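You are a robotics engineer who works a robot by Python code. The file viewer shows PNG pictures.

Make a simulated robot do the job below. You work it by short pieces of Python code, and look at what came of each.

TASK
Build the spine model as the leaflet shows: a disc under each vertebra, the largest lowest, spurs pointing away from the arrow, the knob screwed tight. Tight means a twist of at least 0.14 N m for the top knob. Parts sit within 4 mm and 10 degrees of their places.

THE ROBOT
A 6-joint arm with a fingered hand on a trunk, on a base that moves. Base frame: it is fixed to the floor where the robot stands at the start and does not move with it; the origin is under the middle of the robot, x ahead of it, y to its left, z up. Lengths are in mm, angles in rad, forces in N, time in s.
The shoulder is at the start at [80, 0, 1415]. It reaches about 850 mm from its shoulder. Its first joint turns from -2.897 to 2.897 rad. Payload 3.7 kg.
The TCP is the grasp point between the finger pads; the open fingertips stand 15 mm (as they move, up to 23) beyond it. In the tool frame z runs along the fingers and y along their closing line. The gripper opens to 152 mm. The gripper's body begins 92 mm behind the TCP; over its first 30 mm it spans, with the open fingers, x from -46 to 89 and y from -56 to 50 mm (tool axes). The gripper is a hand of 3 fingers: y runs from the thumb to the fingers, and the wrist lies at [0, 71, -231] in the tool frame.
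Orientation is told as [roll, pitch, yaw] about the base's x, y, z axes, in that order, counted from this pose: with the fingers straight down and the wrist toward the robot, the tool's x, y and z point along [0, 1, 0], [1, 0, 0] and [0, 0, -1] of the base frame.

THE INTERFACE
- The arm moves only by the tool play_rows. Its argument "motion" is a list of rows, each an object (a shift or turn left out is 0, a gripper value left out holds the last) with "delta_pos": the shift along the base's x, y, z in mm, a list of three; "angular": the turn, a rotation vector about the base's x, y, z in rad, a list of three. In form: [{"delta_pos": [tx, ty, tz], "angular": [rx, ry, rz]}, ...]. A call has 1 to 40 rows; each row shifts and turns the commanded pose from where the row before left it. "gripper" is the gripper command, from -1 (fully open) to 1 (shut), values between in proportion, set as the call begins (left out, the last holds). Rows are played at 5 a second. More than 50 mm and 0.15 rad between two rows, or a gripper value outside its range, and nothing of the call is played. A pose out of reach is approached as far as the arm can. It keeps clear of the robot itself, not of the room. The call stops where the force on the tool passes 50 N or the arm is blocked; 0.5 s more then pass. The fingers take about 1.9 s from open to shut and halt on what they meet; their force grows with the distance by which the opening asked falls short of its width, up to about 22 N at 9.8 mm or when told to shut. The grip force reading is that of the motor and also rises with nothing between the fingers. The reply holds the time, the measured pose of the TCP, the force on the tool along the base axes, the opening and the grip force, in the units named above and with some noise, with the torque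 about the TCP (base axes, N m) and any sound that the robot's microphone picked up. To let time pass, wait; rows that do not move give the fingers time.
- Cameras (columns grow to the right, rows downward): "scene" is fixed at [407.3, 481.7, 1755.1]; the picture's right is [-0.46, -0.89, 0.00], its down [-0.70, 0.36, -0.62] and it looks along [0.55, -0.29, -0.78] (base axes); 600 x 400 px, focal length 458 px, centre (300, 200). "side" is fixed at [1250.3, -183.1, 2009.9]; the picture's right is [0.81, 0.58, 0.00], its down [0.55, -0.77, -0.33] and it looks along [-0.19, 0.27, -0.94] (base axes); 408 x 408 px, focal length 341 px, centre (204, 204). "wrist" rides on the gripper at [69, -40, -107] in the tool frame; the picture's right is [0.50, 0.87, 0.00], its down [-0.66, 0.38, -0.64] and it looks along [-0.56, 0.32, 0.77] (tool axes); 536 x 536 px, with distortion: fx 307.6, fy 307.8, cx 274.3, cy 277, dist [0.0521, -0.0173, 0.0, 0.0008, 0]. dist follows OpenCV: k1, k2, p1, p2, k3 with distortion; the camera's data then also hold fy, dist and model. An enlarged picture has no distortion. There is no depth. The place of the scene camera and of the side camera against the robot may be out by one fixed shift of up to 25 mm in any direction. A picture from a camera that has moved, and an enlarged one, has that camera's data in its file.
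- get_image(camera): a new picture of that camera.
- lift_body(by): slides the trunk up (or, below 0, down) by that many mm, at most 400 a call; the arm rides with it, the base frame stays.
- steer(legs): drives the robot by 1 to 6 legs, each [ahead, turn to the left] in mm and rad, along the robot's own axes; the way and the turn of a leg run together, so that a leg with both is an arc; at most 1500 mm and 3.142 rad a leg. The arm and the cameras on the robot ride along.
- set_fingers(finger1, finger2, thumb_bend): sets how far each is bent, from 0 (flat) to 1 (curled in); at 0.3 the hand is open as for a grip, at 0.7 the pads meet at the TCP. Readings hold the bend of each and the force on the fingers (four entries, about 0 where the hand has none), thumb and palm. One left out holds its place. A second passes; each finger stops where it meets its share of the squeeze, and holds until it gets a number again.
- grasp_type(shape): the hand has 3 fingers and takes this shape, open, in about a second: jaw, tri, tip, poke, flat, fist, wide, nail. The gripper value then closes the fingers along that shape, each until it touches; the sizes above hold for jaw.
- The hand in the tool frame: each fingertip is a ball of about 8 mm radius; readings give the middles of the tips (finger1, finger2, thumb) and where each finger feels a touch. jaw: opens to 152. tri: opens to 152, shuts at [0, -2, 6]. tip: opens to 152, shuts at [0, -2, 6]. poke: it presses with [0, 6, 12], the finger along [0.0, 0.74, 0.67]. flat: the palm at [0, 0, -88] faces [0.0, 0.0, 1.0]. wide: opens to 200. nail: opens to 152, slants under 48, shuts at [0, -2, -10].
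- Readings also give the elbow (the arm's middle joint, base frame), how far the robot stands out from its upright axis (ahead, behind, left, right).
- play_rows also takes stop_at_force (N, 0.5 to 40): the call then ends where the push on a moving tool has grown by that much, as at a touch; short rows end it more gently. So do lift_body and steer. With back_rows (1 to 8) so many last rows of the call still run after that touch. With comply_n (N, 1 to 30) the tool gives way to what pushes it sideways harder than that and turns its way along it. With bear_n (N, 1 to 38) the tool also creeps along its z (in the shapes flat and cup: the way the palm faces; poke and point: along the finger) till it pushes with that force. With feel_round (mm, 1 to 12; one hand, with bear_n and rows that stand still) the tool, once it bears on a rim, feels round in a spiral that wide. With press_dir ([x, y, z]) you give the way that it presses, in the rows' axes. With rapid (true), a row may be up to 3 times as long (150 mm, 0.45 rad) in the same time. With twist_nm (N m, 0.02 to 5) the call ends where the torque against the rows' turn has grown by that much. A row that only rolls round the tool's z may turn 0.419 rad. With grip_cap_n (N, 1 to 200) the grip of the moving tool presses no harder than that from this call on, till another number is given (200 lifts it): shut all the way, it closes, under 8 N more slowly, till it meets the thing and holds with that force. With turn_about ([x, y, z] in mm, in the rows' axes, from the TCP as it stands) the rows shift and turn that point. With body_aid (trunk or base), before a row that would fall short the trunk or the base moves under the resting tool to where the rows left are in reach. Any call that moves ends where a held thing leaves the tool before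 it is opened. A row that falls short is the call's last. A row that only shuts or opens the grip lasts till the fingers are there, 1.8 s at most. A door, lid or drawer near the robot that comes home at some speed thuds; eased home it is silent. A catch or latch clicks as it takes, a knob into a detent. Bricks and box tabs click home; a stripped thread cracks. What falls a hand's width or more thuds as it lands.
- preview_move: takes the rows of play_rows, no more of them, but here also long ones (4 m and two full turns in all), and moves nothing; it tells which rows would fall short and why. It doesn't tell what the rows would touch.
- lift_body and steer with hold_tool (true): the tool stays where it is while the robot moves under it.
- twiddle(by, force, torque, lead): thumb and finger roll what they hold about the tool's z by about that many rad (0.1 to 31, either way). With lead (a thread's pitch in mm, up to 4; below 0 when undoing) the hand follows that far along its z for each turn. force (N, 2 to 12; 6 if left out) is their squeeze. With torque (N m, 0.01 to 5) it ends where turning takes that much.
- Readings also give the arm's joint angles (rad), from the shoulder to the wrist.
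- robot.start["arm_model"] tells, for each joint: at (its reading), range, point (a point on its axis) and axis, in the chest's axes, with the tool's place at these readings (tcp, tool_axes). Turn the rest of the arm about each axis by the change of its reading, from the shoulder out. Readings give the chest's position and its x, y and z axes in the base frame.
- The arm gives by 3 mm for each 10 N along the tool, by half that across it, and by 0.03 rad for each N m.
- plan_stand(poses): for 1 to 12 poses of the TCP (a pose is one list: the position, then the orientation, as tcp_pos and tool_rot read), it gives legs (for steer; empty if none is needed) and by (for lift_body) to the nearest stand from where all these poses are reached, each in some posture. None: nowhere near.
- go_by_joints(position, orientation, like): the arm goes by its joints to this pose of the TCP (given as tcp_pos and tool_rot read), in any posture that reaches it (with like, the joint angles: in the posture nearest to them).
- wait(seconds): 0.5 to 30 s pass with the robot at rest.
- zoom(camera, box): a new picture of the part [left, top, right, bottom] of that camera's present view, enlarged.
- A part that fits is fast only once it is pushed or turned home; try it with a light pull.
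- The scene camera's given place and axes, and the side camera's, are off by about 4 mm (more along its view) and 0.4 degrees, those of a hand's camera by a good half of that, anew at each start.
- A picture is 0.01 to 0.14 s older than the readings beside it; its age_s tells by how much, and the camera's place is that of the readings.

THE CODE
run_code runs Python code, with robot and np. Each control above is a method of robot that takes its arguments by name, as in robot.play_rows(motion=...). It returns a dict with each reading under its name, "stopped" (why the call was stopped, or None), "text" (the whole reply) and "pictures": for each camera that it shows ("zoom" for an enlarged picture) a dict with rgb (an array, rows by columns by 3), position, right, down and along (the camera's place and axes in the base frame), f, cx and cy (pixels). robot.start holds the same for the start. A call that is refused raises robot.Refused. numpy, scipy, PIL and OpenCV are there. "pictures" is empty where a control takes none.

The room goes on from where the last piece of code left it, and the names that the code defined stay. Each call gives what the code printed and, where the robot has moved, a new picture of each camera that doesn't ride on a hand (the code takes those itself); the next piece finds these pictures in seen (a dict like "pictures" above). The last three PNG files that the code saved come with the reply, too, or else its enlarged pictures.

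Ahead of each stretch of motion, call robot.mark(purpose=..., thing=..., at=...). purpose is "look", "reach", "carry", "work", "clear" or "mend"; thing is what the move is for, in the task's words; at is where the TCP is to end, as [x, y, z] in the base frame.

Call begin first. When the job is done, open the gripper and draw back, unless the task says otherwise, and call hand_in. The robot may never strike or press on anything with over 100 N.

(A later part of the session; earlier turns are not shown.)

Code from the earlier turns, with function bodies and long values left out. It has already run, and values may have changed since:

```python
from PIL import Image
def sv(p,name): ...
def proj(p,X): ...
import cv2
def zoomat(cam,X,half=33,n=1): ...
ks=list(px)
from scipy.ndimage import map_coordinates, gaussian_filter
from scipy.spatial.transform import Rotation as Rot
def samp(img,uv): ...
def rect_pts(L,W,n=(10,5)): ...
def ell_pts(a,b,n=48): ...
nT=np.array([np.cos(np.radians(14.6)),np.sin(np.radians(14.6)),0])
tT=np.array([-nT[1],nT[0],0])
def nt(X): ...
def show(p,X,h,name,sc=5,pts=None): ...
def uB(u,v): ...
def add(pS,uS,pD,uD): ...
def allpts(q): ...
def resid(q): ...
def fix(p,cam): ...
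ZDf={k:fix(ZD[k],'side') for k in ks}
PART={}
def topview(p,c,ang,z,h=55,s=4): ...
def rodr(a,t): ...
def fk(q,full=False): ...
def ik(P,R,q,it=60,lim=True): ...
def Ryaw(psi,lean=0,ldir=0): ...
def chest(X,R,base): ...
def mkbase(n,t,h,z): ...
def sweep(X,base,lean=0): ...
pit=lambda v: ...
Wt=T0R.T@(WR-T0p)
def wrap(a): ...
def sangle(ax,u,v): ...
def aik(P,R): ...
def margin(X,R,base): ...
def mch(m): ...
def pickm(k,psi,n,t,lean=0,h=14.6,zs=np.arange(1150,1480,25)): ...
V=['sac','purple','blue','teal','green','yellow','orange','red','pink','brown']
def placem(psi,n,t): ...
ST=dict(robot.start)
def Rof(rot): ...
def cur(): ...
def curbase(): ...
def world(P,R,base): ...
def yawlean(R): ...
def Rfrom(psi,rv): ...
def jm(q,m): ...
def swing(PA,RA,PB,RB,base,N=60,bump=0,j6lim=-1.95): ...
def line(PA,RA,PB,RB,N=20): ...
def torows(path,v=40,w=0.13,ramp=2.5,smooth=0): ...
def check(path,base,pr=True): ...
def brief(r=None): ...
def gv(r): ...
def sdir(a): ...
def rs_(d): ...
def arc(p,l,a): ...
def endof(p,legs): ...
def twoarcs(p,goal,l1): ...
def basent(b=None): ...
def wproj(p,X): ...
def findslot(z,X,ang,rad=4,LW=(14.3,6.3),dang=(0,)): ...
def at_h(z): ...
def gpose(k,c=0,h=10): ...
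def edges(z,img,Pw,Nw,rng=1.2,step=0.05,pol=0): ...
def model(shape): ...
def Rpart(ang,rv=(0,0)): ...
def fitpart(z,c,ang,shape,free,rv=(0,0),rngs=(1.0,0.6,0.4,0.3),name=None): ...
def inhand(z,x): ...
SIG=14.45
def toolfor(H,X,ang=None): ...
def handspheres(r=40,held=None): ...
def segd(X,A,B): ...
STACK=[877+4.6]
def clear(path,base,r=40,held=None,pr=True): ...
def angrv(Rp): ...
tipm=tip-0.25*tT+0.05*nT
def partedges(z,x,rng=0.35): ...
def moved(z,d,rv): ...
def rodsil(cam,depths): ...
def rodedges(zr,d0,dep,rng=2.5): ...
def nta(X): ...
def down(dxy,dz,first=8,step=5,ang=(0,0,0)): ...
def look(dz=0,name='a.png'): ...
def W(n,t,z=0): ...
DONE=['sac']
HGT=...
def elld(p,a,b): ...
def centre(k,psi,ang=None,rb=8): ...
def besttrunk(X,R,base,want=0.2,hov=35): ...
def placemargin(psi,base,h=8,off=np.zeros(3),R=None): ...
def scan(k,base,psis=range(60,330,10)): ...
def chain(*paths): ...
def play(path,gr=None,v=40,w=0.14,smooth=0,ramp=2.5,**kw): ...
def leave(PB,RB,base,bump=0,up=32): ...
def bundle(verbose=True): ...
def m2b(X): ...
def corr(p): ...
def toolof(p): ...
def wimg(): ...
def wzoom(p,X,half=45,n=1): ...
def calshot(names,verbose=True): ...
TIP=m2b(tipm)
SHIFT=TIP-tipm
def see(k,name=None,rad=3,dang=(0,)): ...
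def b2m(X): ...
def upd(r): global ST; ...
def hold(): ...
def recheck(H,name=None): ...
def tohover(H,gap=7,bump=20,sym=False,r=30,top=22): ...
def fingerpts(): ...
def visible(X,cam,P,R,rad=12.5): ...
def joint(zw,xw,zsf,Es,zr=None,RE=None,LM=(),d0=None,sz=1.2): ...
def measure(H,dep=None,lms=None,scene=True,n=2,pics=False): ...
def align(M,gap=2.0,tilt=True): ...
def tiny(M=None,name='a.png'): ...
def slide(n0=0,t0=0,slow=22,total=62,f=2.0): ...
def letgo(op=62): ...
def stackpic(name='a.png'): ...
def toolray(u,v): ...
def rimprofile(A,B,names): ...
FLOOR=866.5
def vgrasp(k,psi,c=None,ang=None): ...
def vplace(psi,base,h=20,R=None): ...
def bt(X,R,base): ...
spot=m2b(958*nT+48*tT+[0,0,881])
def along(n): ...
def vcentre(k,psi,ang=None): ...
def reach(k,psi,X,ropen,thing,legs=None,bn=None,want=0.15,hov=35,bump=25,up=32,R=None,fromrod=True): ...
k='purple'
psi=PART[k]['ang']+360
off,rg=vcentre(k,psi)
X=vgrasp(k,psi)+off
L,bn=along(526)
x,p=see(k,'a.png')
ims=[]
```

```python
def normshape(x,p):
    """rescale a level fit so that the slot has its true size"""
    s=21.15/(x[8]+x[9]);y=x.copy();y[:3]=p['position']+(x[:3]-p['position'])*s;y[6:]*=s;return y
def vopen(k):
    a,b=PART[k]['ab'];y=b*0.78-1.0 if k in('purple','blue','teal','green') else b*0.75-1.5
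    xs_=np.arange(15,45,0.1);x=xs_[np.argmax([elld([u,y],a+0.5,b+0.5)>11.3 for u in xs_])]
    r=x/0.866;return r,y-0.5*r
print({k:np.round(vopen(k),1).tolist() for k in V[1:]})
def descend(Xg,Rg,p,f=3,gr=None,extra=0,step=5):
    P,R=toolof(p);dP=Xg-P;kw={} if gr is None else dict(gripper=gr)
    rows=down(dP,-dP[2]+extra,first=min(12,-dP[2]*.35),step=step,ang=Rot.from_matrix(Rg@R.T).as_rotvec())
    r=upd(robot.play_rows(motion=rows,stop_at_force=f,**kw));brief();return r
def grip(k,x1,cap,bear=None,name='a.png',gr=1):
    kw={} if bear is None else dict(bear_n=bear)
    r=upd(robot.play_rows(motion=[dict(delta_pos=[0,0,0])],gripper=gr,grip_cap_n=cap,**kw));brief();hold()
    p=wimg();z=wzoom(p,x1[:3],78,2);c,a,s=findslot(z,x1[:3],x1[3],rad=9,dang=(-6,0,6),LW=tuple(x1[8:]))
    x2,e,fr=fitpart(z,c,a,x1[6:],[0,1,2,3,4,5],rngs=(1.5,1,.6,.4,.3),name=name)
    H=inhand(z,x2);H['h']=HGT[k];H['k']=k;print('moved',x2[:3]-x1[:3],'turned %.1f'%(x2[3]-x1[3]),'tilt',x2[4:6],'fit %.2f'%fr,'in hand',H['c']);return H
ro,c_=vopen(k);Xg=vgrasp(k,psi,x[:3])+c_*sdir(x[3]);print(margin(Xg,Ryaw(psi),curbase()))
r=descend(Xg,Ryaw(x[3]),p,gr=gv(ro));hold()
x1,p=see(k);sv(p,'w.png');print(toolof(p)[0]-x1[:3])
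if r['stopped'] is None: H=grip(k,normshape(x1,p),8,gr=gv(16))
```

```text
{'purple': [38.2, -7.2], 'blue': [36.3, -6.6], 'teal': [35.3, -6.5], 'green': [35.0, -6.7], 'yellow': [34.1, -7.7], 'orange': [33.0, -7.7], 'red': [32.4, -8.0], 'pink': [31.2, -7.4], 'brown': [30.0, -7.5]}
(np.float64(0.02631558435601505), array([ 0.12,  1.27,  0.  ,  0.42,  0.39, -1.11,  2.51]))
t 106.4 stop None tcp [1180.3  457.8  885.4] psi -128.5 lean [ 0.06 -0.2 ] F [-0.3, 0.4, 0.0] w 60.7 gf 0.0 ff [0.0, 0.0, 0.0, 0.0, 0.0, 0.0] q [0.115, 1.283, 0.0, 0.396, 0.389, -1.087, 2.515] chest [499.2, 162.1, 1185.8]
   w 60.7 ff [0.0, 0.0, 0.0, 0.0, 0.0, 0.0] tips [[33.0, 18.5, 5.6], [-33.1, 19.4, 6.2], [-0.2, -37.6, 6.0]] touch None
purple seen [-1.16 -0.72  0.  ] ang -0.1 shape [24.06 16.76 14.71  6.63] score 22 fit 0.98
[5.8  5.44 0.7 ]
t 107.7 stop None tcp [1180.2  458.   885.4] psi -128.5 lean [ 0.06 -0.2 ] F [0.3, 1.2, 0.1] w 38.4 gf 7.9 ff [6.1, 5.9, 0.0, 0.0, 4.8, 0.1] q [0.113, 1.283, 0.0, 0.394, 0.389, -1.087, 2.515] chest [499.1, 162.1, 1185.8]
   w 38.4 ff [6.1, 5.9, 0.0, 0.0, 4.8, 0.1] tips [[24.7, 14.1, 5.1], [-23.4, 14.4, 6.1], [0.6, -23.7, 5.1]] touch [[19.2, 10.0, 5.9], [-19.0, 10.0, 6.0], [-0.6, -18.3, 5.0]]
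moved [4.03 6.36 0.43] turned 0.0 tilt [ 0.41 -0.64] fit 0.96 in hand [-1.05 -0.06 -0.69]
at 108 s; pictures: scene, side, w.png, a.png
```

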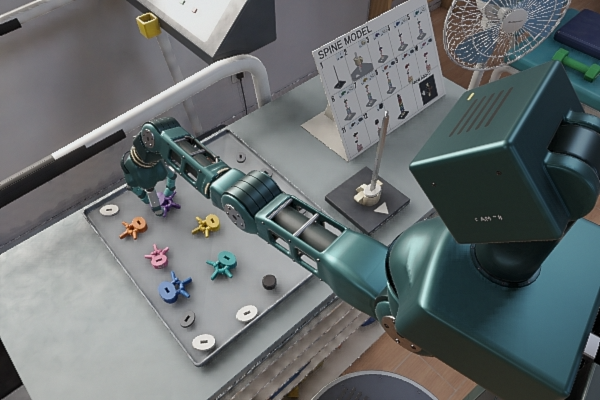

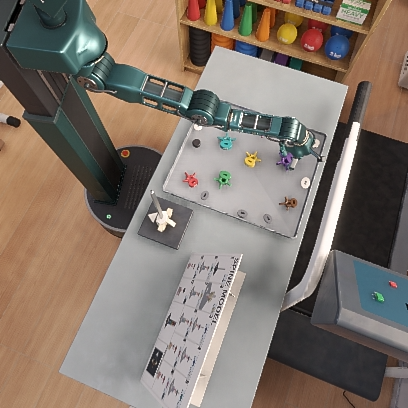

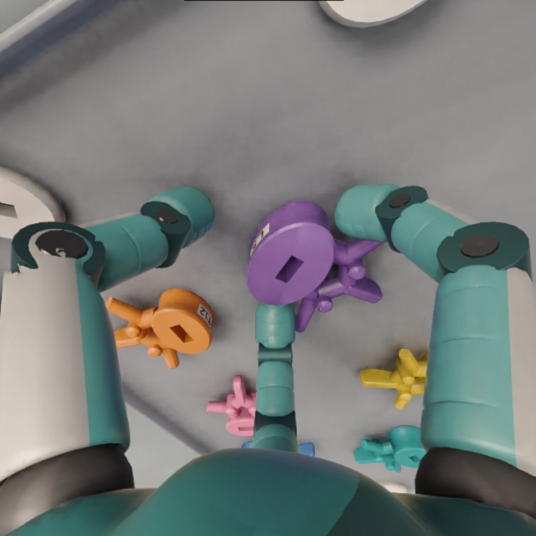

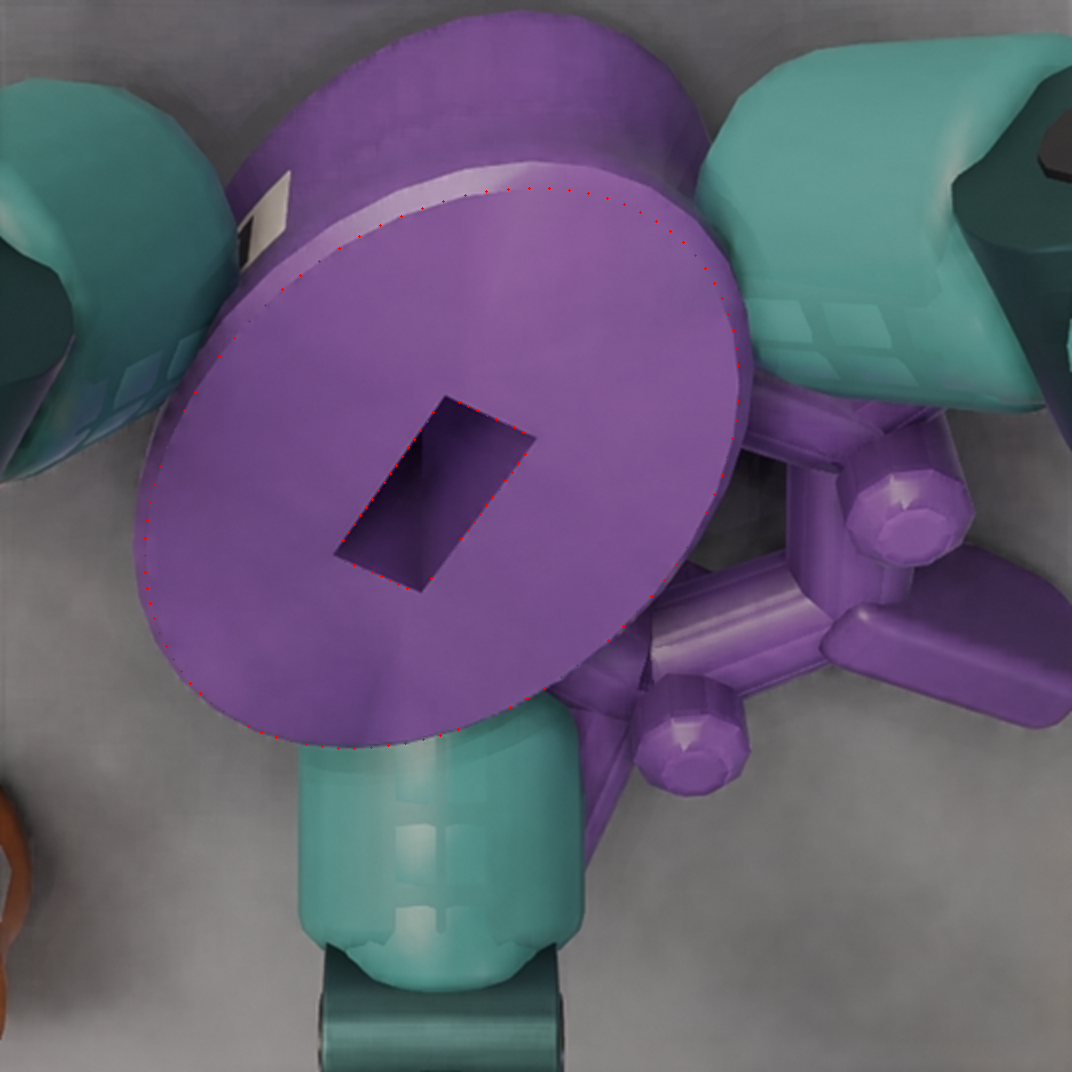

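```python
def foot(k,c=None,ang=None):
    """circles (x,y,r,height) that cover a part"""
    c=m2b(PART[k]['c']) if c is None else c;ang=PART[k]['ang'] if ang is None else ang
    a,b=PART[k]['ab']+0.7;h=HGT[k];L=[]
    if k=='knob':L=[(0,0,16)]
    else:
        for u in np.linspace(-1,1,7):
            x=u*(a*a-b*b)/a;L.append((x,0,b*np.sqrt(max(0,1-x*x/(a*a-b*b)))))
        if k[0] not in'WD':
            for s in np.linspace(0,1,5):
                for sg in(1,-1):L.append((sg*(a*.55+s*(a*1.0)),b+8+s*7,4.5))
                L.append((0,b+14+s*27,4.5))
            L+=[(10,b+8,8),(-10,b+8,8)]
    R=Rpart(ang)[:2,:2];return np.array([[*(c[:2]+R@[x,y]),r,h] for x,y,r in L])
def others(skip=()): return np.vstack([foot(k) for k in ks if k not in DONE and k not in skip])
RIM=dict(front=864.5,back=1357.5,left=311.,right=-120.5)
def rimdist(XY):
    m=np.array([nt(b2m(np.r_[p,870.])) for p in XY]);return np.min([m[:,0]-RIM['front'],RIM['back']-m[:,0],RIM['left']-m[:,1],m[:,1]-RIM['right']],0)
def gap2d(A,O): return (np.hypot(A[:,None,0]-O[None,:,0],A[:,None,1]-O[None,:,1])-A[:,None,2]-O[None,:,2]).min()
def jawfoot(X,psi,r): return np.array([[*(X[:2]+(r+e)*sdir(psi+o)[:2]),10,0] for o in(60,-60,180) for e in(0,5)])
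def findspot(k,bases,spurs,ns,ts,o1=0,o2=120):
    O=others([k]);res=[];ro,c_=vopen(k)
    for n in ns:
        for t in ts:
            c=m2b(n*nT+t*tT+[0,0,880])
            for sp in spurs:
                F=np.vstack([foot(k,c,sp),jawfoot(c+c_*sdir(sp),sp,ro),jawfoot(c,sp,ro)]);g=min(gap2d(F,O),(rimdist(F[:,:2])-F[:,2]).min())
                if g<8:continue
                X=vgrasp(k,0,c)
                for b in bases:
                    m,z=max((min(margin(X+[0,0,dz]+(c_*sdir(sp) if o==o2 else 0),Ryaw(sp+o),(*b[:3],z))[0] for dz in(0,28) for o in(o1,o2)),z) for z in(1476,1456,1436,1416))
                    res.append((round(m,3),n,t,sp,round(basent(b)[0]),z,round(g),round(vplace(SIG+o2,b),2)))
    res.sort(reverse=True);return [tuple(float(v) for v in r) for r in res[:8]]
for r_ in findspot('purple',[along(n)[1] for n in(420,440,460)],range(300,331,5),range(900,1001,15),range(10,81,10)):print(r_)
```

```text
(0.123, 975.0, 60.0, 315.0, 460.0, 1476.0, 14.0, 0.09)
(0.117, 975.0, 50.0, 315.0, 460.0, 1476.0, 11.0, 0.09)
(0.112, 975.0, 70.0, 315.0, 460.0, 1476.0, 17.0, 0.09)
(0.1, 990.0, 50.0, 315.0, 460.0, 1456.0, 9.0, 0.09)
(0.099, 975.0, 80.0, 320.0, 460.0, 1476.0, 15.0, 0.09)
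(0.097, 975.0, 50.0, 310.0, 460.0, 1476.0, 11.0, 0.09)
(0.096, 990.0, 80.0, 320.0, 460.0, 1456.0, 13.0, 0.09)
(0.096, 975.0, 80.0, 315.0, 460.0, 1476.0, 18.0, 0.09)
at 108 s; pictures: none, as the robot has not moved
```

```python
spot=m2b(968*nT+60*tT+[0,0,PART[k]['c'][2]]);sp=315
robot.mark(purpose='carry',thing='purple vertebra (to a spot for a new grip; out of reach with the grip that the rod needs)',at=np.round(spot).tolist())
upd(robot.lift_body(by=float(1477-curbase()[3])));brief()
L,bn=along(450);upd(robot.steer(legs=[[float(L),0]]));print(basent())
H,_=recheck(H) ;H['k']=k
PB,RB=toolfor(H,spot,sp);b=curbase();print(margin(PB,RB,b),margin(PB+[0,0,28],RB,b))
p1=swing(*cur(),PB+[0,0,40],RB,b,N=90);path=chain(p1,line(PB+[0,0,40],RB,PB+[0,0,8],RB,6));m=check(path,b);cl=clear(path,b,28,H)
assert m>0.02 and cl['rod']>30
play(path,smooth=1)
r=upd(robot.play_rows(motion=[dict(delta_pos=[0,0,-2.5])]*6,stop_at_force=2.5));brief();print(cur()[0]-PB)
sv(wimg(),'w.png')
```

```text
t 111.6 stop None tcp [1180.   456.5 1174.7] psi -128.5 lean [ 0.06 -0.2 ] F [0.3, 0.1, -0.5] w 38.2 gf 8.3 ff [5.6, 5.6, 0.1, 0.1, 5.9, 0.0] q [0.115, 1.292, 0.0, 0.365, 0.394, -1.066, 2.505] chest [497.9, 162.2, 1478.1]
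[449.76  15.22  26.5 ]
slip [ 1.96 -0.78 -2.81] [2.77 1.35 0.21] fit 0.83 c [ 0.91 -0.84 -3.49]
(np.float64(0.11988658800196163), array([ 0.28,  0.64,  0.  ,  0.64,  0.5 , -1.68,  0.93])) (np.float64(0.1857865926635811), array([ 0.28,  0.58,  0.  ,  0.86,  0.52, -1.82,  1.01]))
margin min 0.017 end 0.168, max joint step 0.05, max lean 3.8, zmin 890 q end [ 0.28  0.62  0.71  0.51 -1.72  0.96]
{'rod': 178, 'leaf': 283, 'rail': 218, 'floor': -10, 'stack': 175}
Traceback (most recent call last):
  File "code70", line 9, in <module>
    assert m>0.02 and cl['rod']>30
           ^^^^^^^^^^^^^^^^^^^^^^^
AssertionError
at 113 s; pictures: scene, side, 436_zoom.png, 437_zoom.png
```

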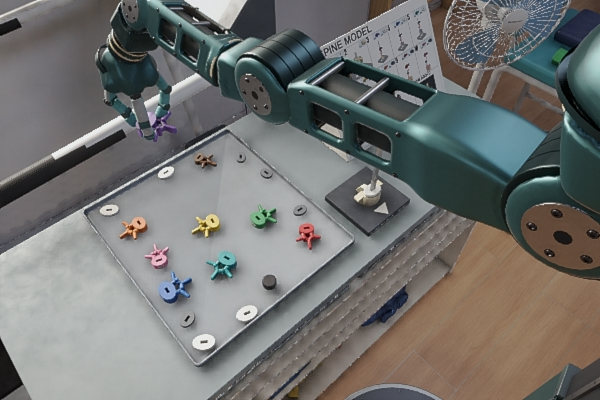

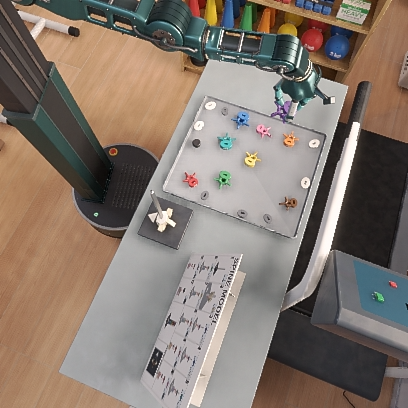

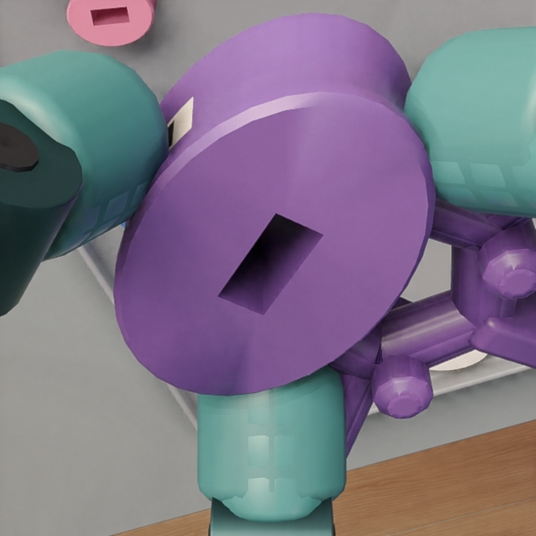

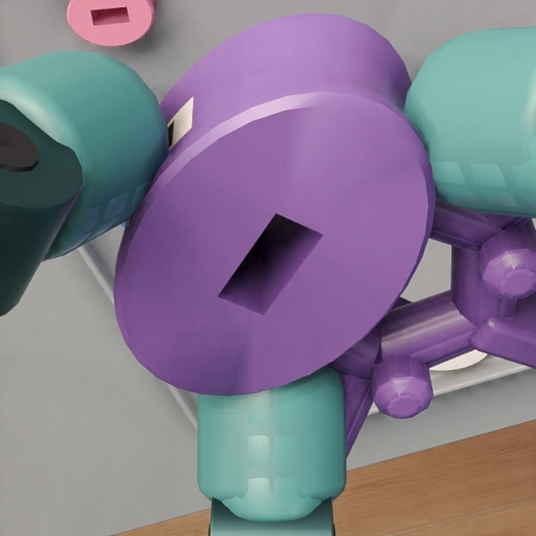

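```python
EZ=[0.0]
def model(shape,ez=None):
    ez=EZ[0] if ez is None else ez
    Pr,Nr=rect_pts(shape[2],shape[3],(16,8));Pe,Ne=ell_pts(shape[0],shape[1],96)
    return np.c_[np.vstack([Pr,Pe]),np.r_[np.zeros(48),np.full(96,-ez)]],np.c_[np.vstack([Nr,Ne]),np.zeros(144)]
p=wimg();P,R=toolof(p);cw=P+R@np.array([-1.05,-0.06,-0.69]);a=angrv(R@H['R'])[0]
zw=wzoom(p,cw,78,3);c,a2,s=findslot(zw,cw,a,rad=2,LW=(14.6,6.55))
for ez in(0.6,0.9,1.2,1.5):
    EZ[0]=ez;x_,e,fr=fitpart(zw,c,a2,[24.9,17.6,14.6,6.55],[0,1,3,6,7,8,9],rngs=(.6,.4,.3,.3));y_,e2,fr2=fitpart(zw,x_[:3],x_[3],x_[6:],[0,1,2,3,4,5],rngs=(.3,.3))
    print(ez,x_[:3]-cw,x_[3]-a,x_[6:],round(e,3),round(fr,2),'|',y_[:3]-x_[:3],y_[4:6],round(e2,3),round(fr2,2))
EZ[0]=1.0;x_,e,fr=fitpart(zw,c,a2,[24.9,17.6,14.6,6.55],[0,1,3,6,7,8,9],rngs=(.6,.4,.3,.3),name='a.png')
```

```text
0.6 [ 0.06 -0.28  0.  ] 0.30331139668800233 [24.89 17.38 14.42  6.43] 0.037 0.83 | [ 0.84 -0.13  1.07] [ 1.35 -2.56] 0.031 0.9
0.9 [ 0.16 -0.21  0.  ] -0.9564849490774066 [24.8  17.21 14.41  6.34] 0.032 0.85 | [ 0.87 -0.17  1.34] [ 0.8  -1.97] 0.021 0.98
1.2 [-0.02 -0.18  0.  ] -0.9394621581127183 [24.87 17.25 14.52  6.42] 0.022 0.97 | [ 0.42 -0.09  0.64] [ 0.48 -1.  ] 0.02 0.98
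1.5 [-0.21 -0.13  0.  ] -1.037571775379405 [24.94 17.29 14.78  6.45] 0.026 0.94 | [ 0.06 -0.01  0.09] [ 0.07 -0.14] 0.022 0.92
at 113 s; pictures: a.png
```

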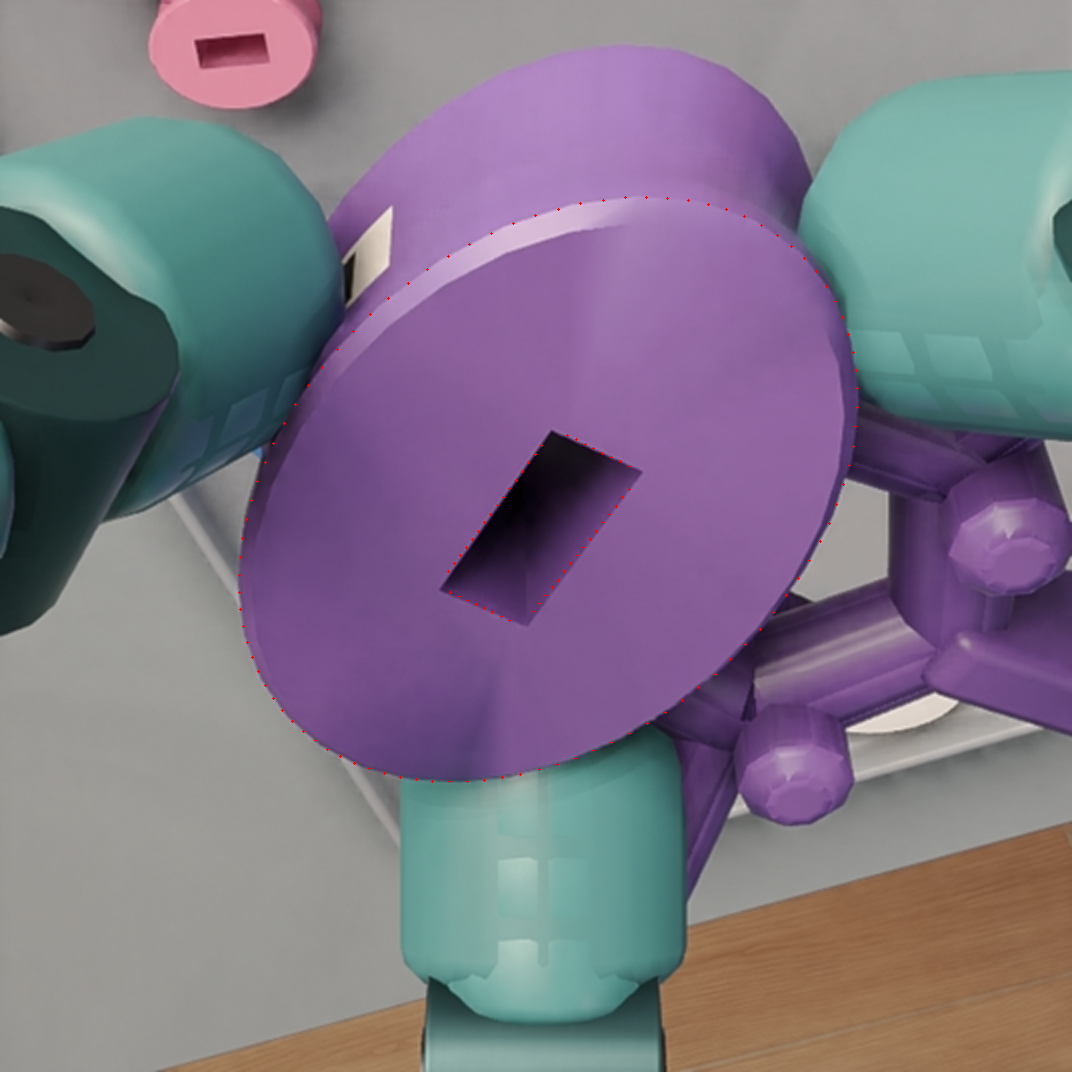

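```python
for i,kk in enumerate(V[1:]): PART[kk]['ab']=np.array([24.95-1.07*i,17.35-0.57*i])
def setk(k): EZ[0]=0. if k[0] in'WD' else 1.2
def see(k,name=None,rad=3,dang=(0,)):
    setk(k);p=wimg();X=m2b(PART[k]['c']);z=wzoom(p,X,64,2);c,a,s=findslot(z,X,PART[k]['ang'],rad=rad,dang=dang,LW=(14.55,6.5))
    x,e,fr=fitpart(z,c,a,[*PART[k]['ab'],14.55,6.5],[0,1,3,6,7,8,9],rngs=(0.6,0.45,0.35,0.3),name=name)
    print(k,'seen',x[:3]-X,'ang %.1f'%(x[3]-PART[k]['ang']),'shape',x[6:],'score %.0f fit %.2f'%(s,fr));return x,p
def refit(zw,cw,a,rv,shape,name=None,rad=2,dang=(0,)):
    x,e,f=fitpart(zw,cw,a,shape,[0,1,2,3,4,5],rv=rv,rngs=(0.45,0.35,0.3),name=name)
    if f<0.9 or e>0.03:
        c,a2,s=findslot(zw,cw,a,rad=rad,dang=dang,LW=tuple(shape[2:]))
        for rg_ in((0.45,0.4,0.35,0.3),(1.5,1,0.6,0.4,0.3)):
            x2,e2,f2=fitpart(zw,c,a2,shape,[0,1,2,3,4,5],rv=rv,rngs=rg_)
            if e2<e:x,e,f=x2,e2,f2
        if name:fitpart(zw,x[:3],x[3],shape,[0,1,2,3,4,5],rv=np.radians(x[4:6]),rngs=(0.3,),name=name)
    return x,e,f
def recheck(H,name=None):
    p=wimg();P,R=toolof(p);cw=P+R@H['c'];a,rv=angrv(R@H['R']);zw=wzoom(p,cw,78,2)
    xw,e,f1=refit(zw,cw,a,rv,H['shape'],name,rad=3);Hn={**H,**inhand(zw,xw)}
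    print('slip',Hn['c']-H['c'],np.degrees(Rot.from_matrix(Hn['R']@H['R'].T).as_rotvec()),'fit %.2f %.3f'%(f1,e));return Hn,f1
def grip(k,x1,cap,bear=None,name='a.png',gr=1):
    kw={} if bear is None else dict(bear_n=bear)
    r=upd(robot.play_rows(motion=[dict(delta_pos=[0,0,0])],gripper=gr,grip_cap_n=cap,**kw));brief();hold()
    p=wimg();z=wzoom(p,x1[:3],80,2);c,a,s=findslot(z,x1[:3],x1[3],rad=10,dang=(-6,0,6),LW=tuple(x1[8:]))
    x2,e,fr=refit(z,c,a,(0,0),x1[6:],name)
    H=inhand(z,x2);H['h']=HGT[k];H['k']=k;print('moved',x2[:3]-x1[:3],'turned %.1f'%(x2[3]-x1[3]),'tilt',x2[4:6],'fit %.2f %.3f'%(fr,e),'in hand',H['c']);return H
setk('purple');x_,e,fr=fitpart(zw,c,a2,[24.9,17.3,14.55,6.5],[0,1,3,6,7,8,9],rngs=(.6,.4,.3,.3));H={**H,**inhand(zw,x_)}
PB,RB=toolfor(H,spot,sp);b=curbase()
p1=swing(*cur(),PB+[0,0,45],RB,b,N=90);path=chain(p1,line(PB+[0,0,45],RB,PB+[0,0,8],RB,6));m=check(path,b);cl=clear(p1,b,28,H)
assert m>0.01 and cl['rod']>30 and cl['floor']>24
play(path,smooth=1)
r=upd(robot.play_rows(motion=[dict(delta_pos=[0,0,-2.5])]*6,stop_at_force=2.5));brief();print(cur()[0]-PB)
sv(wimg(),'w.png')
```

```text
margin min 0.017 end 0.124, max joint step 0.07, max lean 0.4, zmin 893 q end [ 0.3   0.65  0.64  0.55 -1.74  0.89]
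{'rod': 167, 'leaf': 278, 'rail': 220, 'floor': 27, 'stack': 184}
t 116.6 stop None tcp [924.1 290.2 890.9] psi -44.1 lean [0.16 0.16] F [-0.2, 0.8, -0.3] w 38.2 gf 8.3 ff [5.2, 5.3, 0.1, 0.0, 6.0, 0.1] q [0.305, 0.644, 0.0, 0.646, 0.552, -1.733, 0.894] chest [434.8, 129.3, 1477.6]
t 118.0 stop stopped in row 5: the force on the tool changed by as much as was asked; the commanded pose now lies on the row's line, as far along as the tool got tcp [927.2 291.  884.3] psi -44.2 lean [0.04 0.12] F [0.7, -0.2, 0.5] w 38.2 gf 7.9 ff [5.7, 5.6, 0.1, 0.0, 5.2, 0.0] q [0.304, 0.681, 0.0, 0.546, 0.546, -1.677, 0.862] chest [434.5, 129.3, 1477.6]
[ 4.44  1.87 -0.28]
at 118 s; pictures: scene, side, w.png
```

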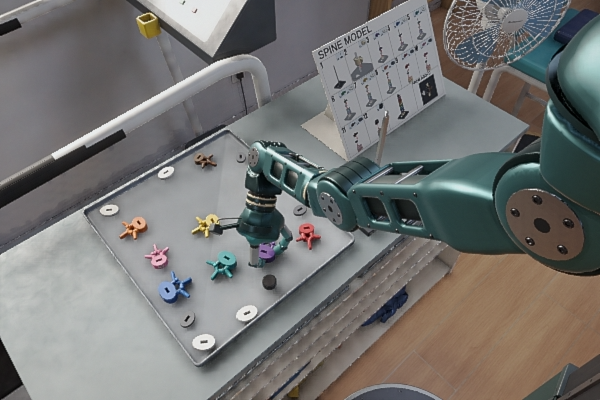

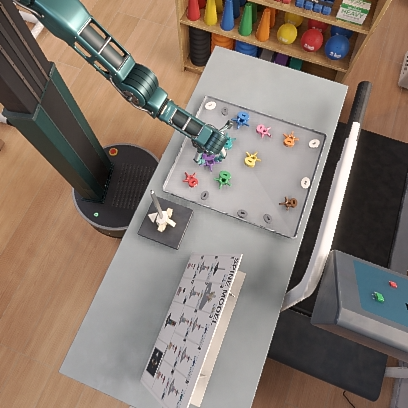

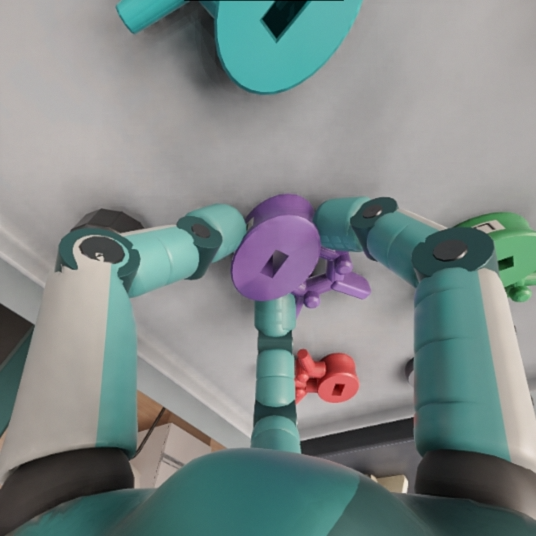

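```python
def regrip_turn(k,H,o2=120,rise=34):
    p=wimg();P,R=toolof(p);c=P+R@H['c'];a=angrv(R@H['R'])[0]
    PART[k]['c']=np.r_[b2m(c)[:2],PART[k]['c'][2]];PART[k]['ang']=a
    ro,c_=vopen(k);Xg=vgrasp(k,0)+c_*sdir(a);b=curbase();P,R=cur();rnow=8+ST['grip_width']/2
    P1=P-3*sdir(a)+[0,0,rise];PB=Xg+[0,0,rise]
    p2=swing(P1,R,PB,Ryaw(a+o2),b,N=60,bump=0);m=check(p2,b);cl=clear(p2,b,ro);print(margin(Xg,Ryaw(a+o2),b))
    if cl['floor']<HGT[k]+6:
        p2=swing(P1,R,PB,Ryaw(a+o2),b,N=60,bump=HGT[k]+8-cl['floor']);m=check(p2,b);cl=clear(p2,b,ro)
    assert m>0.01 and cl['floor']>HGT[k]+4
    robot.mark(purpose='reach',thing=k+' vertebra (new grip)',at=np.round(Xg).tolist())
    upd(robot.play_rows(motion=[dict(delta_pos=[0,0,0])],gripper=gv(rnow+5.5)));hold()
    P0=P-3*sdir(a)+[0,0,2]
    r=play(chain(line(P,R,P0,R,3),line(P0,R,P1,R,8)),v=16,ramp=1.5,stop_at_force=4) if False else upd(robot.play_rows(motion=[dict(delta_pos=(-3*sdir(a)+[0,0,4]).tolist()),dict(delta_pos=[0,0,14]),dict(delta_pos=[0,0,rise-18])]))
    assert r['stopped'] is None
    play(p2,gr=gv(ro),ramp=2)
regrip_turn(k,H)
x,p=see(k,'a.png',rad=4,dang=(-3,0,3));sv(p,'w.png')
```

```text
margin min 0.057 end 0.118, max joint step 0.04, max lean 11.2, zmin 909 q end [ 0.03  0.6   0.85 -0.55 -1.89 -0.93]
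{'rod': 171, 'leaf': 277, 'rail': 340, 'floor': 20, 'stack': 181}
(np.float64(0.07737039362215115), array([ 0.03,  0.68,  0.  ,  0.56, -0.52, -1.71, -0.82]))
margin min 0.057 end 0.118, max joint step 0.04, max lean 13.7, zmin 917 q end [ 0.03  0.6   0.85 -0.55 -1.89 -0.93]
{'rod': 171, 'leaf': 277, 'rail': 340, 'floor': 26, 'stack': 183}
   w 50.0 ff [0.1, 0.0, 0.0, 0.0, 0.1, 0.0] tips [[29.6, 16.6, 6.4], [-27.9, 16.0, 5.5], [0.4, -31.1, 5.2]] touch None
t 124.6 stop None tcp [917.7 293.9 919.5] psi 74.7 lean [ 0.17 -0.05] F [-0.1, 0.4, 0.6] w 59.2 gf 0.0 ff [0.0, 0.1, 0.1, 0.0, 0.0, 0.1] q [0.033, 0.579, 0.0, 0.888, -0.548, -1.904, -0.942] chest [434.5, 129.2, 1477.6]
purple seen [3.11 1.13 0.  ] ang -0.4 shape [25.02 17.65 14.64  6.57] score 28 fit 0.97
at 125 s; pictures: scene, side, a.png, w.png
```

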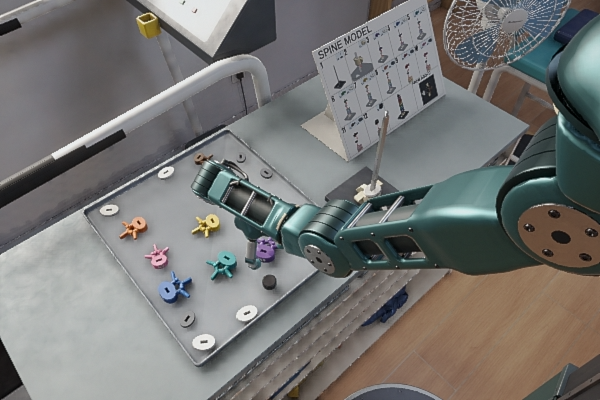

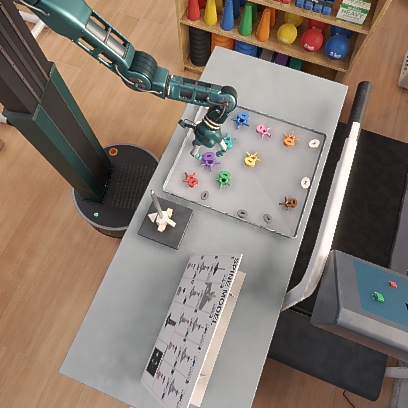

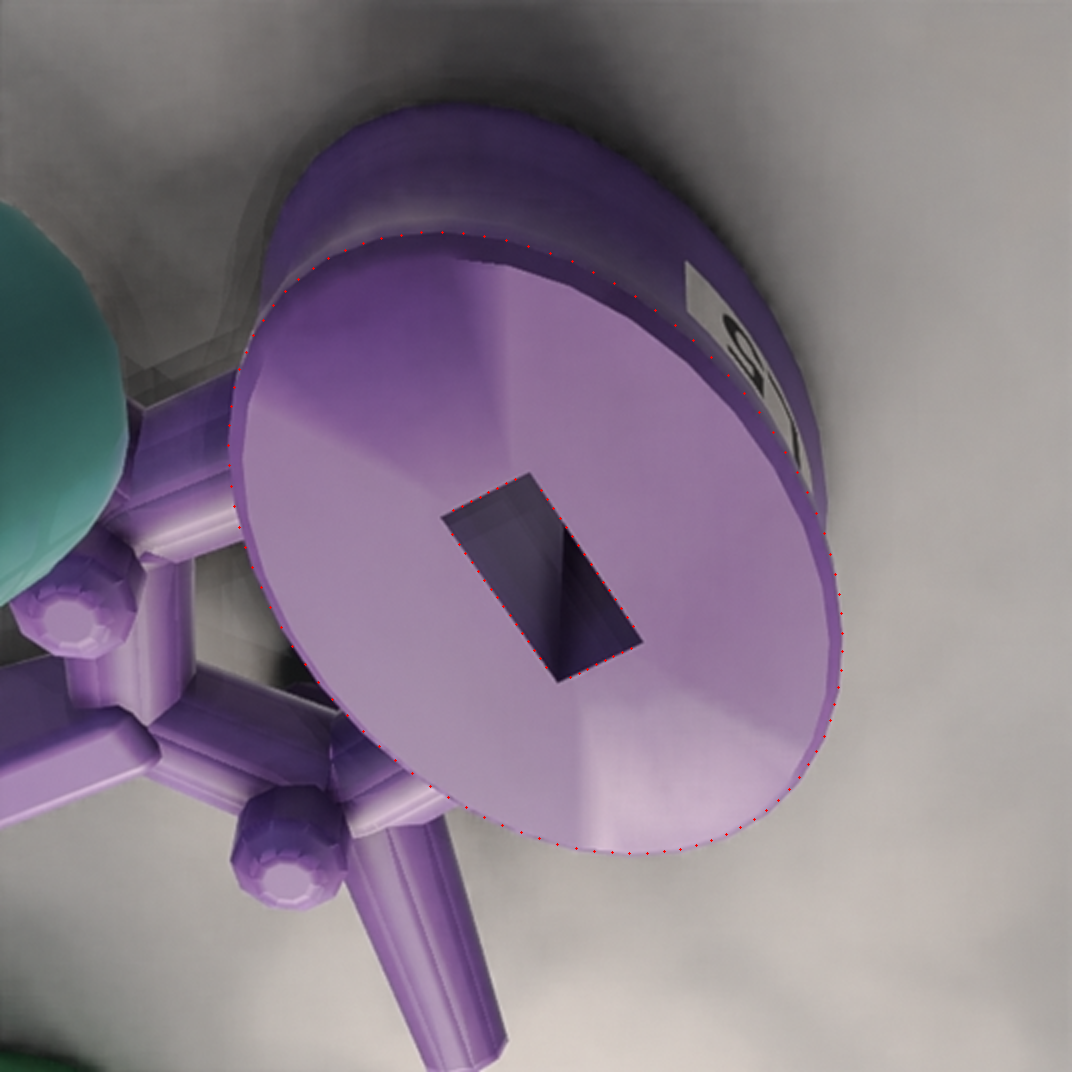

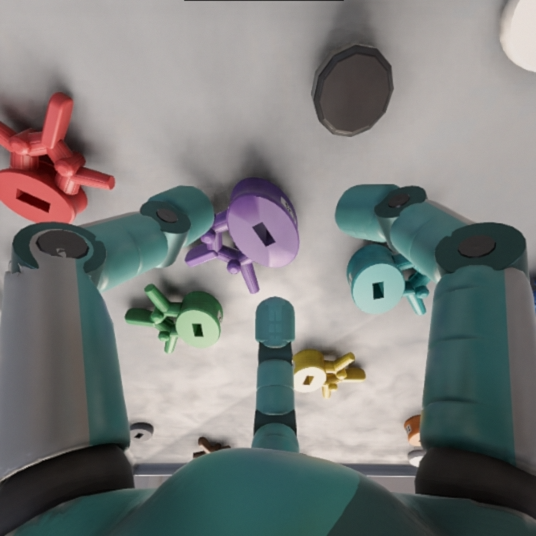

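```python
def swing(PA,RA,PB,RB,base,N=60,bump=0,j6lim=-1.95,lead=0):
    """shoulder and elbow joints linear (lead>0: height first, <0: sideways first), heading on the wrist's own branch, least lean for joint 6"""
    from scipy.ndimage import gaussian_filter1d,maximum_filter1d
    pa,ra=chest(PA,RA,base);pb_,rb=chest(PB,RB,base)
    qa,ma=aik(pa,ra);qb,mb=aik(pb_,rb)
    ya,va=yawlean(ra);yb,vb=yawlean(rb)
    dy=wrap(yb-ya);want=-(qb[6]-qa[6])-(qb[0]-qa[0]);dy+=2*np.pi*np.round((want-dy)/(2*np.pi))
    out=[];dfc=[];axs=[]
    for s in np.linspace(0,1,N):
        e=lead*s*(1-s);q=qa+(qb-qa)*(s+e);q[0]=qa[0]+(qb[0]-qa[0])*(s-e)
        Wp=fk(q,True)[3][4]+[0,0,bump*np.sin(np.pi*s)]
        R=Rfrom(ya+dy*s+((qb[0]-qa[0])*e),va+(vb-va)*s);qq,_=aik(Wp-R@Wt,R)
        lim=min(j6lim,qa[5]*(1-s)**4+j6lim*(1-(1-s)**4),qb[5]*s**4+j6lim*(1-s**4))
        dfc.append(max(0,lim-qq[5]));axs.append(fk(qq,True)[2][4]);out.append((Wp,R))
    dfc=np.array(dfc)
    if dfc.max()>0:
        sm=gaussian_filter1d(maximum_filter1d(dfc,5),2,mode='nearest');w=np.clip(np.minimum(np.arange(N),np.arange(N)[::-1])/6,0,1)
        dfc=np.maximum(dfc,sm*w)
    res=[]
    for (Wp,R),d,a in zip(out,dfc,axs):
        R=rodr(a,d)@R;res.append(world(Wp-R@Wt,R,base))
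    return res
def tohover(H,gap=7,sym=False,r=30,top=20,lift=0):
    b=curbase();opts=[]
    for a in([SIG,SIG+180] if sym else [SIG]):
        PB,RB=toolfor(H,TIP+[0,0,H['h']+gap],a);opts.append((min(margin(PB+[0,0,dz],RB,b)[0] for dz in(0,-40)),a,PB,RB))
    m,a,PB,RB=max(opts,key=lambda o:o[0]);H['ang']=a;print('place psi %.0f margin %.2f'%(np.degrees(yawlean(RB)[0])%360,m))
    P,R=cur();P1=P+[0,0,lift];best=None
    for ld,bp in((0,10),(.5,10),(.9,10),(.9,25),(1,40),(1,60),(1,90)):
        p1=swing(P1,R,PB+[0,0,top],RB,b,N=90,bump=bp,lead=ld);cl=clear(p1,b,r,H,pr=False);c2=clear(p1[:-12],b,r,H,pr=False)
        if c2['rod']>14 and cl['rod']>clear(p1[-1:],b,r,H,pr=False)['rod']-3 and cl['stack']>12 and cl['floor']>=min(25,clear(p1[:1],b,r,H,pr=False)['floor']-1):best=1;break
    path=chain(line(P,R,P1,R,8),p1) if lift else p1
    m=check(path,b);print(ld,bp,{k:round(float(v)) for k,v in cl.items() if v<1e8},round(c2['rod']))
    assert m>-0.001 and best and cl['leaf']>30
    rows=torows(path,w=0.14,ramp=2.5,smooth=1 if lift else 0);rows[-1]['delta_pos'][2]-=top*0.2
    rows+=[dict(delta_pos=[0,0,-top*f]) for f in(0.35,0.3,0.15)]
    for i in range(0,len(rows),40):
        if len(rows)<=40: pv=robot.preview_move(motion=rows)['text'];assert 'every row is in reach' in pv,pv
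        r_=upd(robot.play_rows(motion=rows[i:i+40]))
        if r_['stopped']:break
    brief();print('err',cur()[0]-PB);return r_
def vpick(k,x,p,o,cap=8):
    ro,c_=vopen(k);Xg=vgrasp(k,0,x[:3])+c_*sdir(x[3]);R=Ryaw(x[3]+o);m=margin(Xg,R,curbase())[0];print('margin %.3f'%m);assert m>0.01
    r=descend(Xg,R,p);x1,p=see(k,rad=4,dang=(-3,0,3));print('hand from part',np.round([(toolof(p)[0]-x1[:3])@sdir(x1[3]),(toolof(p)[0]-x1[:3])@sdir(x1[3]+90),toolof(p)[0][2]-FLOOR],1))
    assert r['stopped'] is None
    return grip(k,normshape(x1,p),cap,gr=gv(12))
H=vpick(k,x,p,120)
robot.mark(purpose='carry',thing='purple vertebra',at=np.round(TIP-[0,0,30]).tolist())
tohover(H,lift=35);hold()
```

```text
margin 0.047
t 126.5 stop None tcp [923.5 297.7 882.2] psi 74.5 lean [-0.19  0.17] F [0.4, -0.1, 0.6] w 59.2 gf 0.0 ff [0.0, 0.0, 0.1, 0.0, 0.1, 0.0] q [0.031, 0.724, 0.0, 0.45, -0.517, -1.663, -0.785] chest [434.7, 129.4, 1477.6]
purple seen [2.56 0.47 0.  ] ang -0.5 shape [24.84 17.43 14.47  6.49] score 30 fit 0.94
hand from part [-7.4  1.4 15.9]
t 127.4 stop None tcp [922.5 296.2 882.3] psi 74.5 lean [-0.19  0.17] F [-0.8, -0.2, 0.9] w 36.5 gf 5.4 ff [2.1, 4.1, 0.0, 0.0, 3.7, 0.1] q [0.033, 0.719, 0.0, 0.459, -0.518, -1.667, -0.789] chest [434.4, 129.3, 1477.6]
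   w 36.5 ff [2.1, 4.1, 0.0, 0.0, 3.7, 0.1] tips [[18.6, 9.6, 7.1], [-26.9, 16.1, 6.7], [-0.3, -29.2, 6.9]] touch [[10.9, 8.0, 6.5], [-23.4, 13.9, 5.9], [0.8, -23.5, 7.5]]
moved [-0.9   3.87 -0.89] turned 3.6 tilt [ 0.12 -0.51] fit 0.97 0.016 in hand [-5.52  0.55 -1.48]
place psi 131 margin 0.11
margin min 0.042 end 0.054, max joint step 0.07, max lean 0.8, zmin 882 q end [ 0.75  0.67  1.93 -0.39 -1.95 -2.85]
0.5 10 {'rod': 10, 'leaf': 204, 'rail': 308, 'floor': 16, 'stack': 187} 31
t 131.8 stop None tcp [ 939.8   -6.4 1188. ] psi 130.8 lean [-0.85  0.02] F [0.0, 0.7, -1.1] w 34.9 gf 7.9 ff [6.9, 8.1, 0.0, 0.0, 6.9, 0.0] q [0.75, 0.625, 0.0, 1.92, -0.389, -1.899, -2.824] chest [434.5, 129.1, 1477.6]
err [ 1.5   1.39 -0.95]
   w 34.9 ff [6.9, 8.1, 0.0, 0.0, 6.9, 0.0] tips [[19.9, 10.3, 6.5], [-24.5, 13.3, 6.1], [-0.4, -26.8, 6.4]] touch [[14.7, 9.0, 6.7], [-19.0, 12.8, 6.0], [1.4, -21.2, 6.3]]
at 132 s; pictures: scene, side, a.png
```

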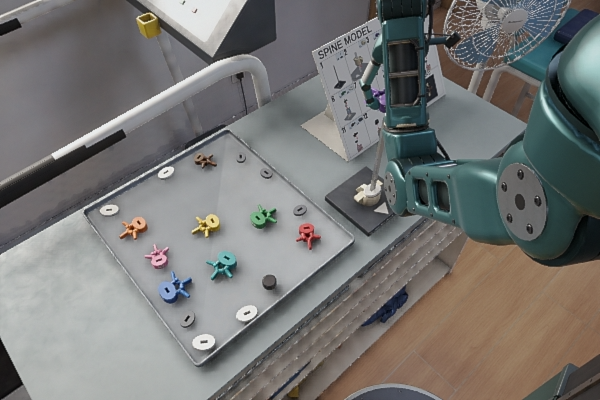

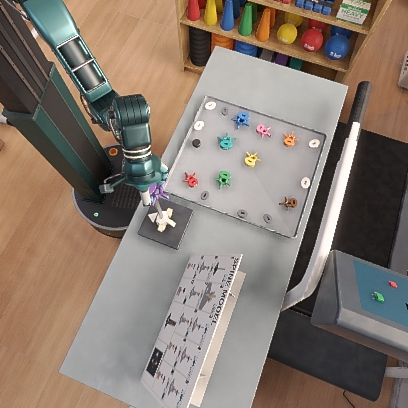

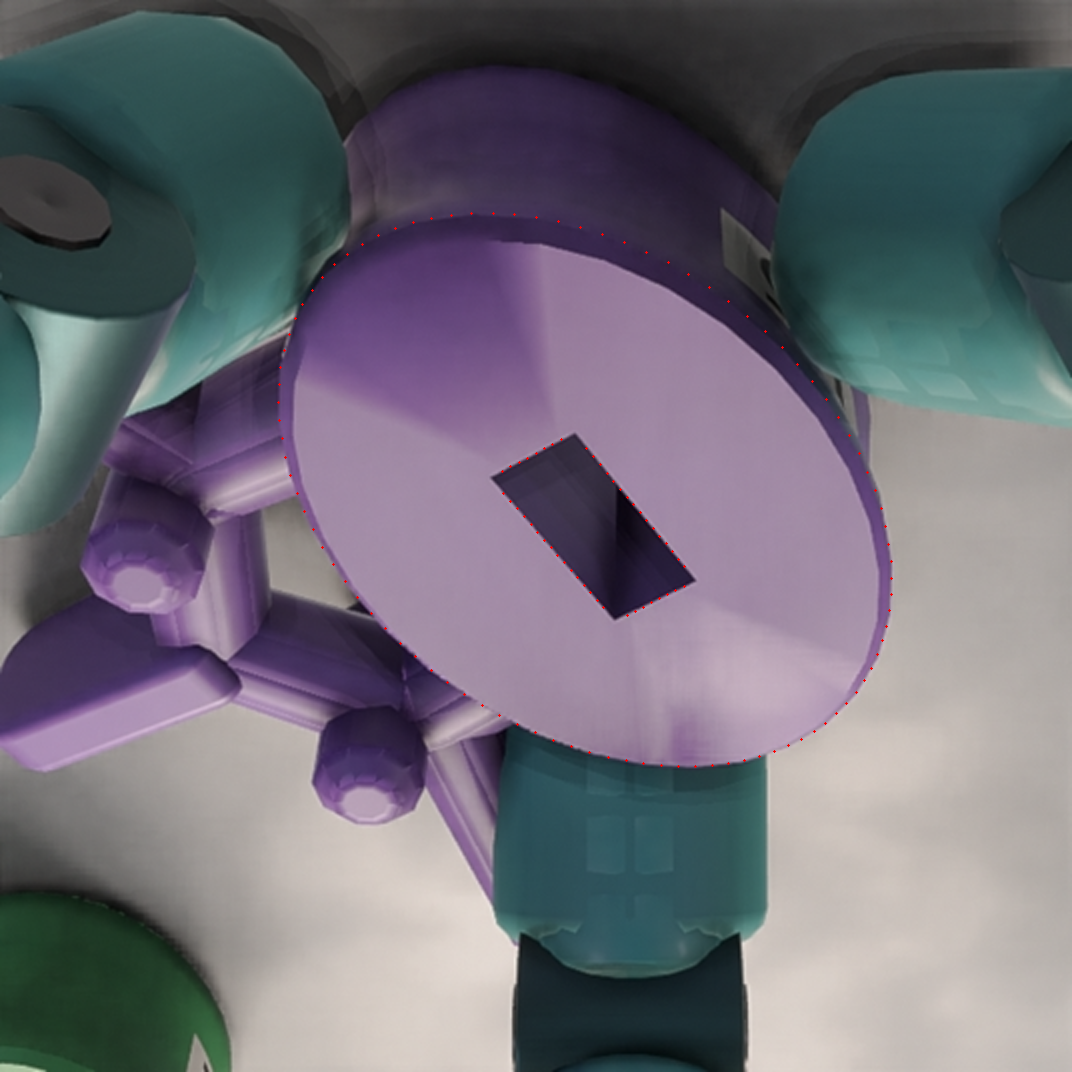

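```python
import inspect
def measure(H,dep=None,lms=None,scene=True,n=2,pics=False,rad=2,dang=(0,)):
    d0=-SHIFT
    p=wimg();P,R=toolof(p);cw=P+R@H['c'];a,rv=angrv(R@H['R'])
    zw=wzoom(p,cw,78,n);xw,e1,f1=refit(zw,cw,a,rv,H['shape'],'b.png' if pics else None,rad,dang)
    Hn={**H,**inhand(zw,xw)};cam=p['position'];cw=xw[:3]
    if dep is None:
        v=(cam-cw)*[1,1,0];hd=np.linalg.norm(v);v/=hd;Rp=Rpart(xw[3]);vl=Rp.T@v
        ext=np.hypot(H['shape'][0]*vl[0],H['shape'][1]*vl[1])+3
        if H['h']>10 and vl[1]>0.8: ext=H['shape'][1]+44
        zb=cw[2]-(H['h'] if ext<30 else H['h']*.7);d1=max(22,TIP[2]-(cam[2]-(cam[2]-zb)*hd/max(hd-ext,5))+4)
        d2=min(d1+95,TIP[2]-STACK[0]-3);dep=np.linspace(d1,d2,24) if d2>d1+8 else None
    zr=RE=None
    if dep is not None:
        zr=wzoom(p,TIP-[0,0,dep[len(dep)//3]],70,n);RE=rodedges(zr,d0,dep)
    LM=[];used=[]
    for k in([k for k in ks[:-1] if k not in DONE and k!=H.get('k')] if lms is None else lms):
        X=m2b(PART[k]['c']);uv=wproj(p,X)
        if (X-cam)@p['along']<50 or not(12<uv[0]<524 and 12<uv[1]<430) or not visible(X[None],cam,P,R,14)[0] or np.linalg.norm(uv-wproj(p,cw))<55:continue
        z=wzoom(p,X);c,a,s=findslot(z,X,PART[k]['ang'],rad=3)
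        if s>17 and np.linalg.norm(c-X)<4.5 and abs(a-PART[k]['ang'])<4:LM.append((z,X+d0,proj(z,c)));used.append(k)
    v,e,sd=joint(zw,xw,None,None,zr,RE,LM,d0);v0=v.copy()
    def rep(v,e,sd,tag):
        Rp=Rpart(v[3],np.radians(v[4:6]));top=nta(v[:3]-tipm);bot=nta(v[:3]-Rp[:,2]*H['h']-tipm);ye=(v[3]-SIG+90)%180-90
        print(tag,'bottom',bot,'yaw err %.1f'%ye,'tilt',v[4:6],'| cam',nta(v[6:9]),'rms %.2f'%e,'sd',sd[:3]);return top,bot,ye
    print('fit %.2f %.3f slip'%(f1,e1),Hn['c']-H['c'],'rodpts',0 if RE is None else len(RE[0]),'marks',used)
    top,bot,ye=rep(v,e,sd,'wrist');zsf=None
    if scene:
        zsf=fix(zoomat('scene',v[:3],33,n),'scene');x=np.r_[v[:6],H['shape']]
        Pm,Nm=model(x[6:10]);Rp=Rpart(x[3],np.radians(x[4:6]));Pw=Pm@Rp.T+x[:3];Nw=Nm@Rp.T
        ok=visible(Pw,zsf['position'],P+d0+v[6:9],R)
        # the forearm can hide the part, too
        el=np.array(ST['elbow']);wr=P+R@Wt
        for s_ in np.linspace(0,1,8):
            B_=el+(wr-el)*s_+d0;dd=zsf['position']-Pw;dd/=np.linalg.norm(dd,axis=1)[:,None];ok&=np.linalg.norm(np.cross(B_-Pw,dd),axis=1)>47
        if ok.sum()>25:
            img=gaussian_filter(zsf['rgb'],(1,1,0));wt=np.r_[np.full(48,2.),np.ones(96)][ok]
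            def sc(q):
                dd=[q[0],q[1],0];a_=samp(img,proj(zsf,Pw[ok]+dd+0.35*Nw[ok]));b_=samp(img,proj(zsf,Pw[ok]+dd-0.35*Nw[ok]))
                return -(wt*np.linalg.norm(a_-b_,axis=1)**0.5).mean()
            g=np.arange(-2.4,2.5,0.3);q=min(([i,j] for i in g for j in g),key=sc);x[:2]+=q
            Es=list(partedges(zsf,x,0.45));Es[2]=Es[2]*ok*np.r_[np.ones(48),np.full(96,0.6)]
            v,e,sd=joint(zw,xw,zsf,Es,zr,RE,LM,d0);top,bot,ye=rep(v,e,sd,'both (%d)'%ok.sum())
        if pics:
            Pw=Pm@Rpart(v[3],np.radians(v[4:6])).T+v[:3];show(zsf,v[:3],130,'a.png',3,Pw[ok] if ok.any() else None)
    return dict(v=v,top=top,bot=bot,ye=ye,H=Hn,zw=zw,zs=zsf,zr=zr,p=p,xw=xw,v0=v0,sd=sd,fit=f1)
M=measure(H,pics=True,rad=6,dang=(-4,0,4));sv(M['p'],'w.png')
```

```text
fit 0.99 0.013 slip [ 3.02  0.88 -0.41] rodpts 47 marks ['W2', 'D1', 'blue', 'teal', 'pink', 'brown']
wrist bottom [-1.5  -3.87  7.67] yaw err -4.3 tilt [-0.46 -0.11] | cam [ 0.11 -3.64 -0.03] rms 0.63 sd [0.2  0.52 0.83]
at 132 s; pictures: b.png, a.png, w.png
```

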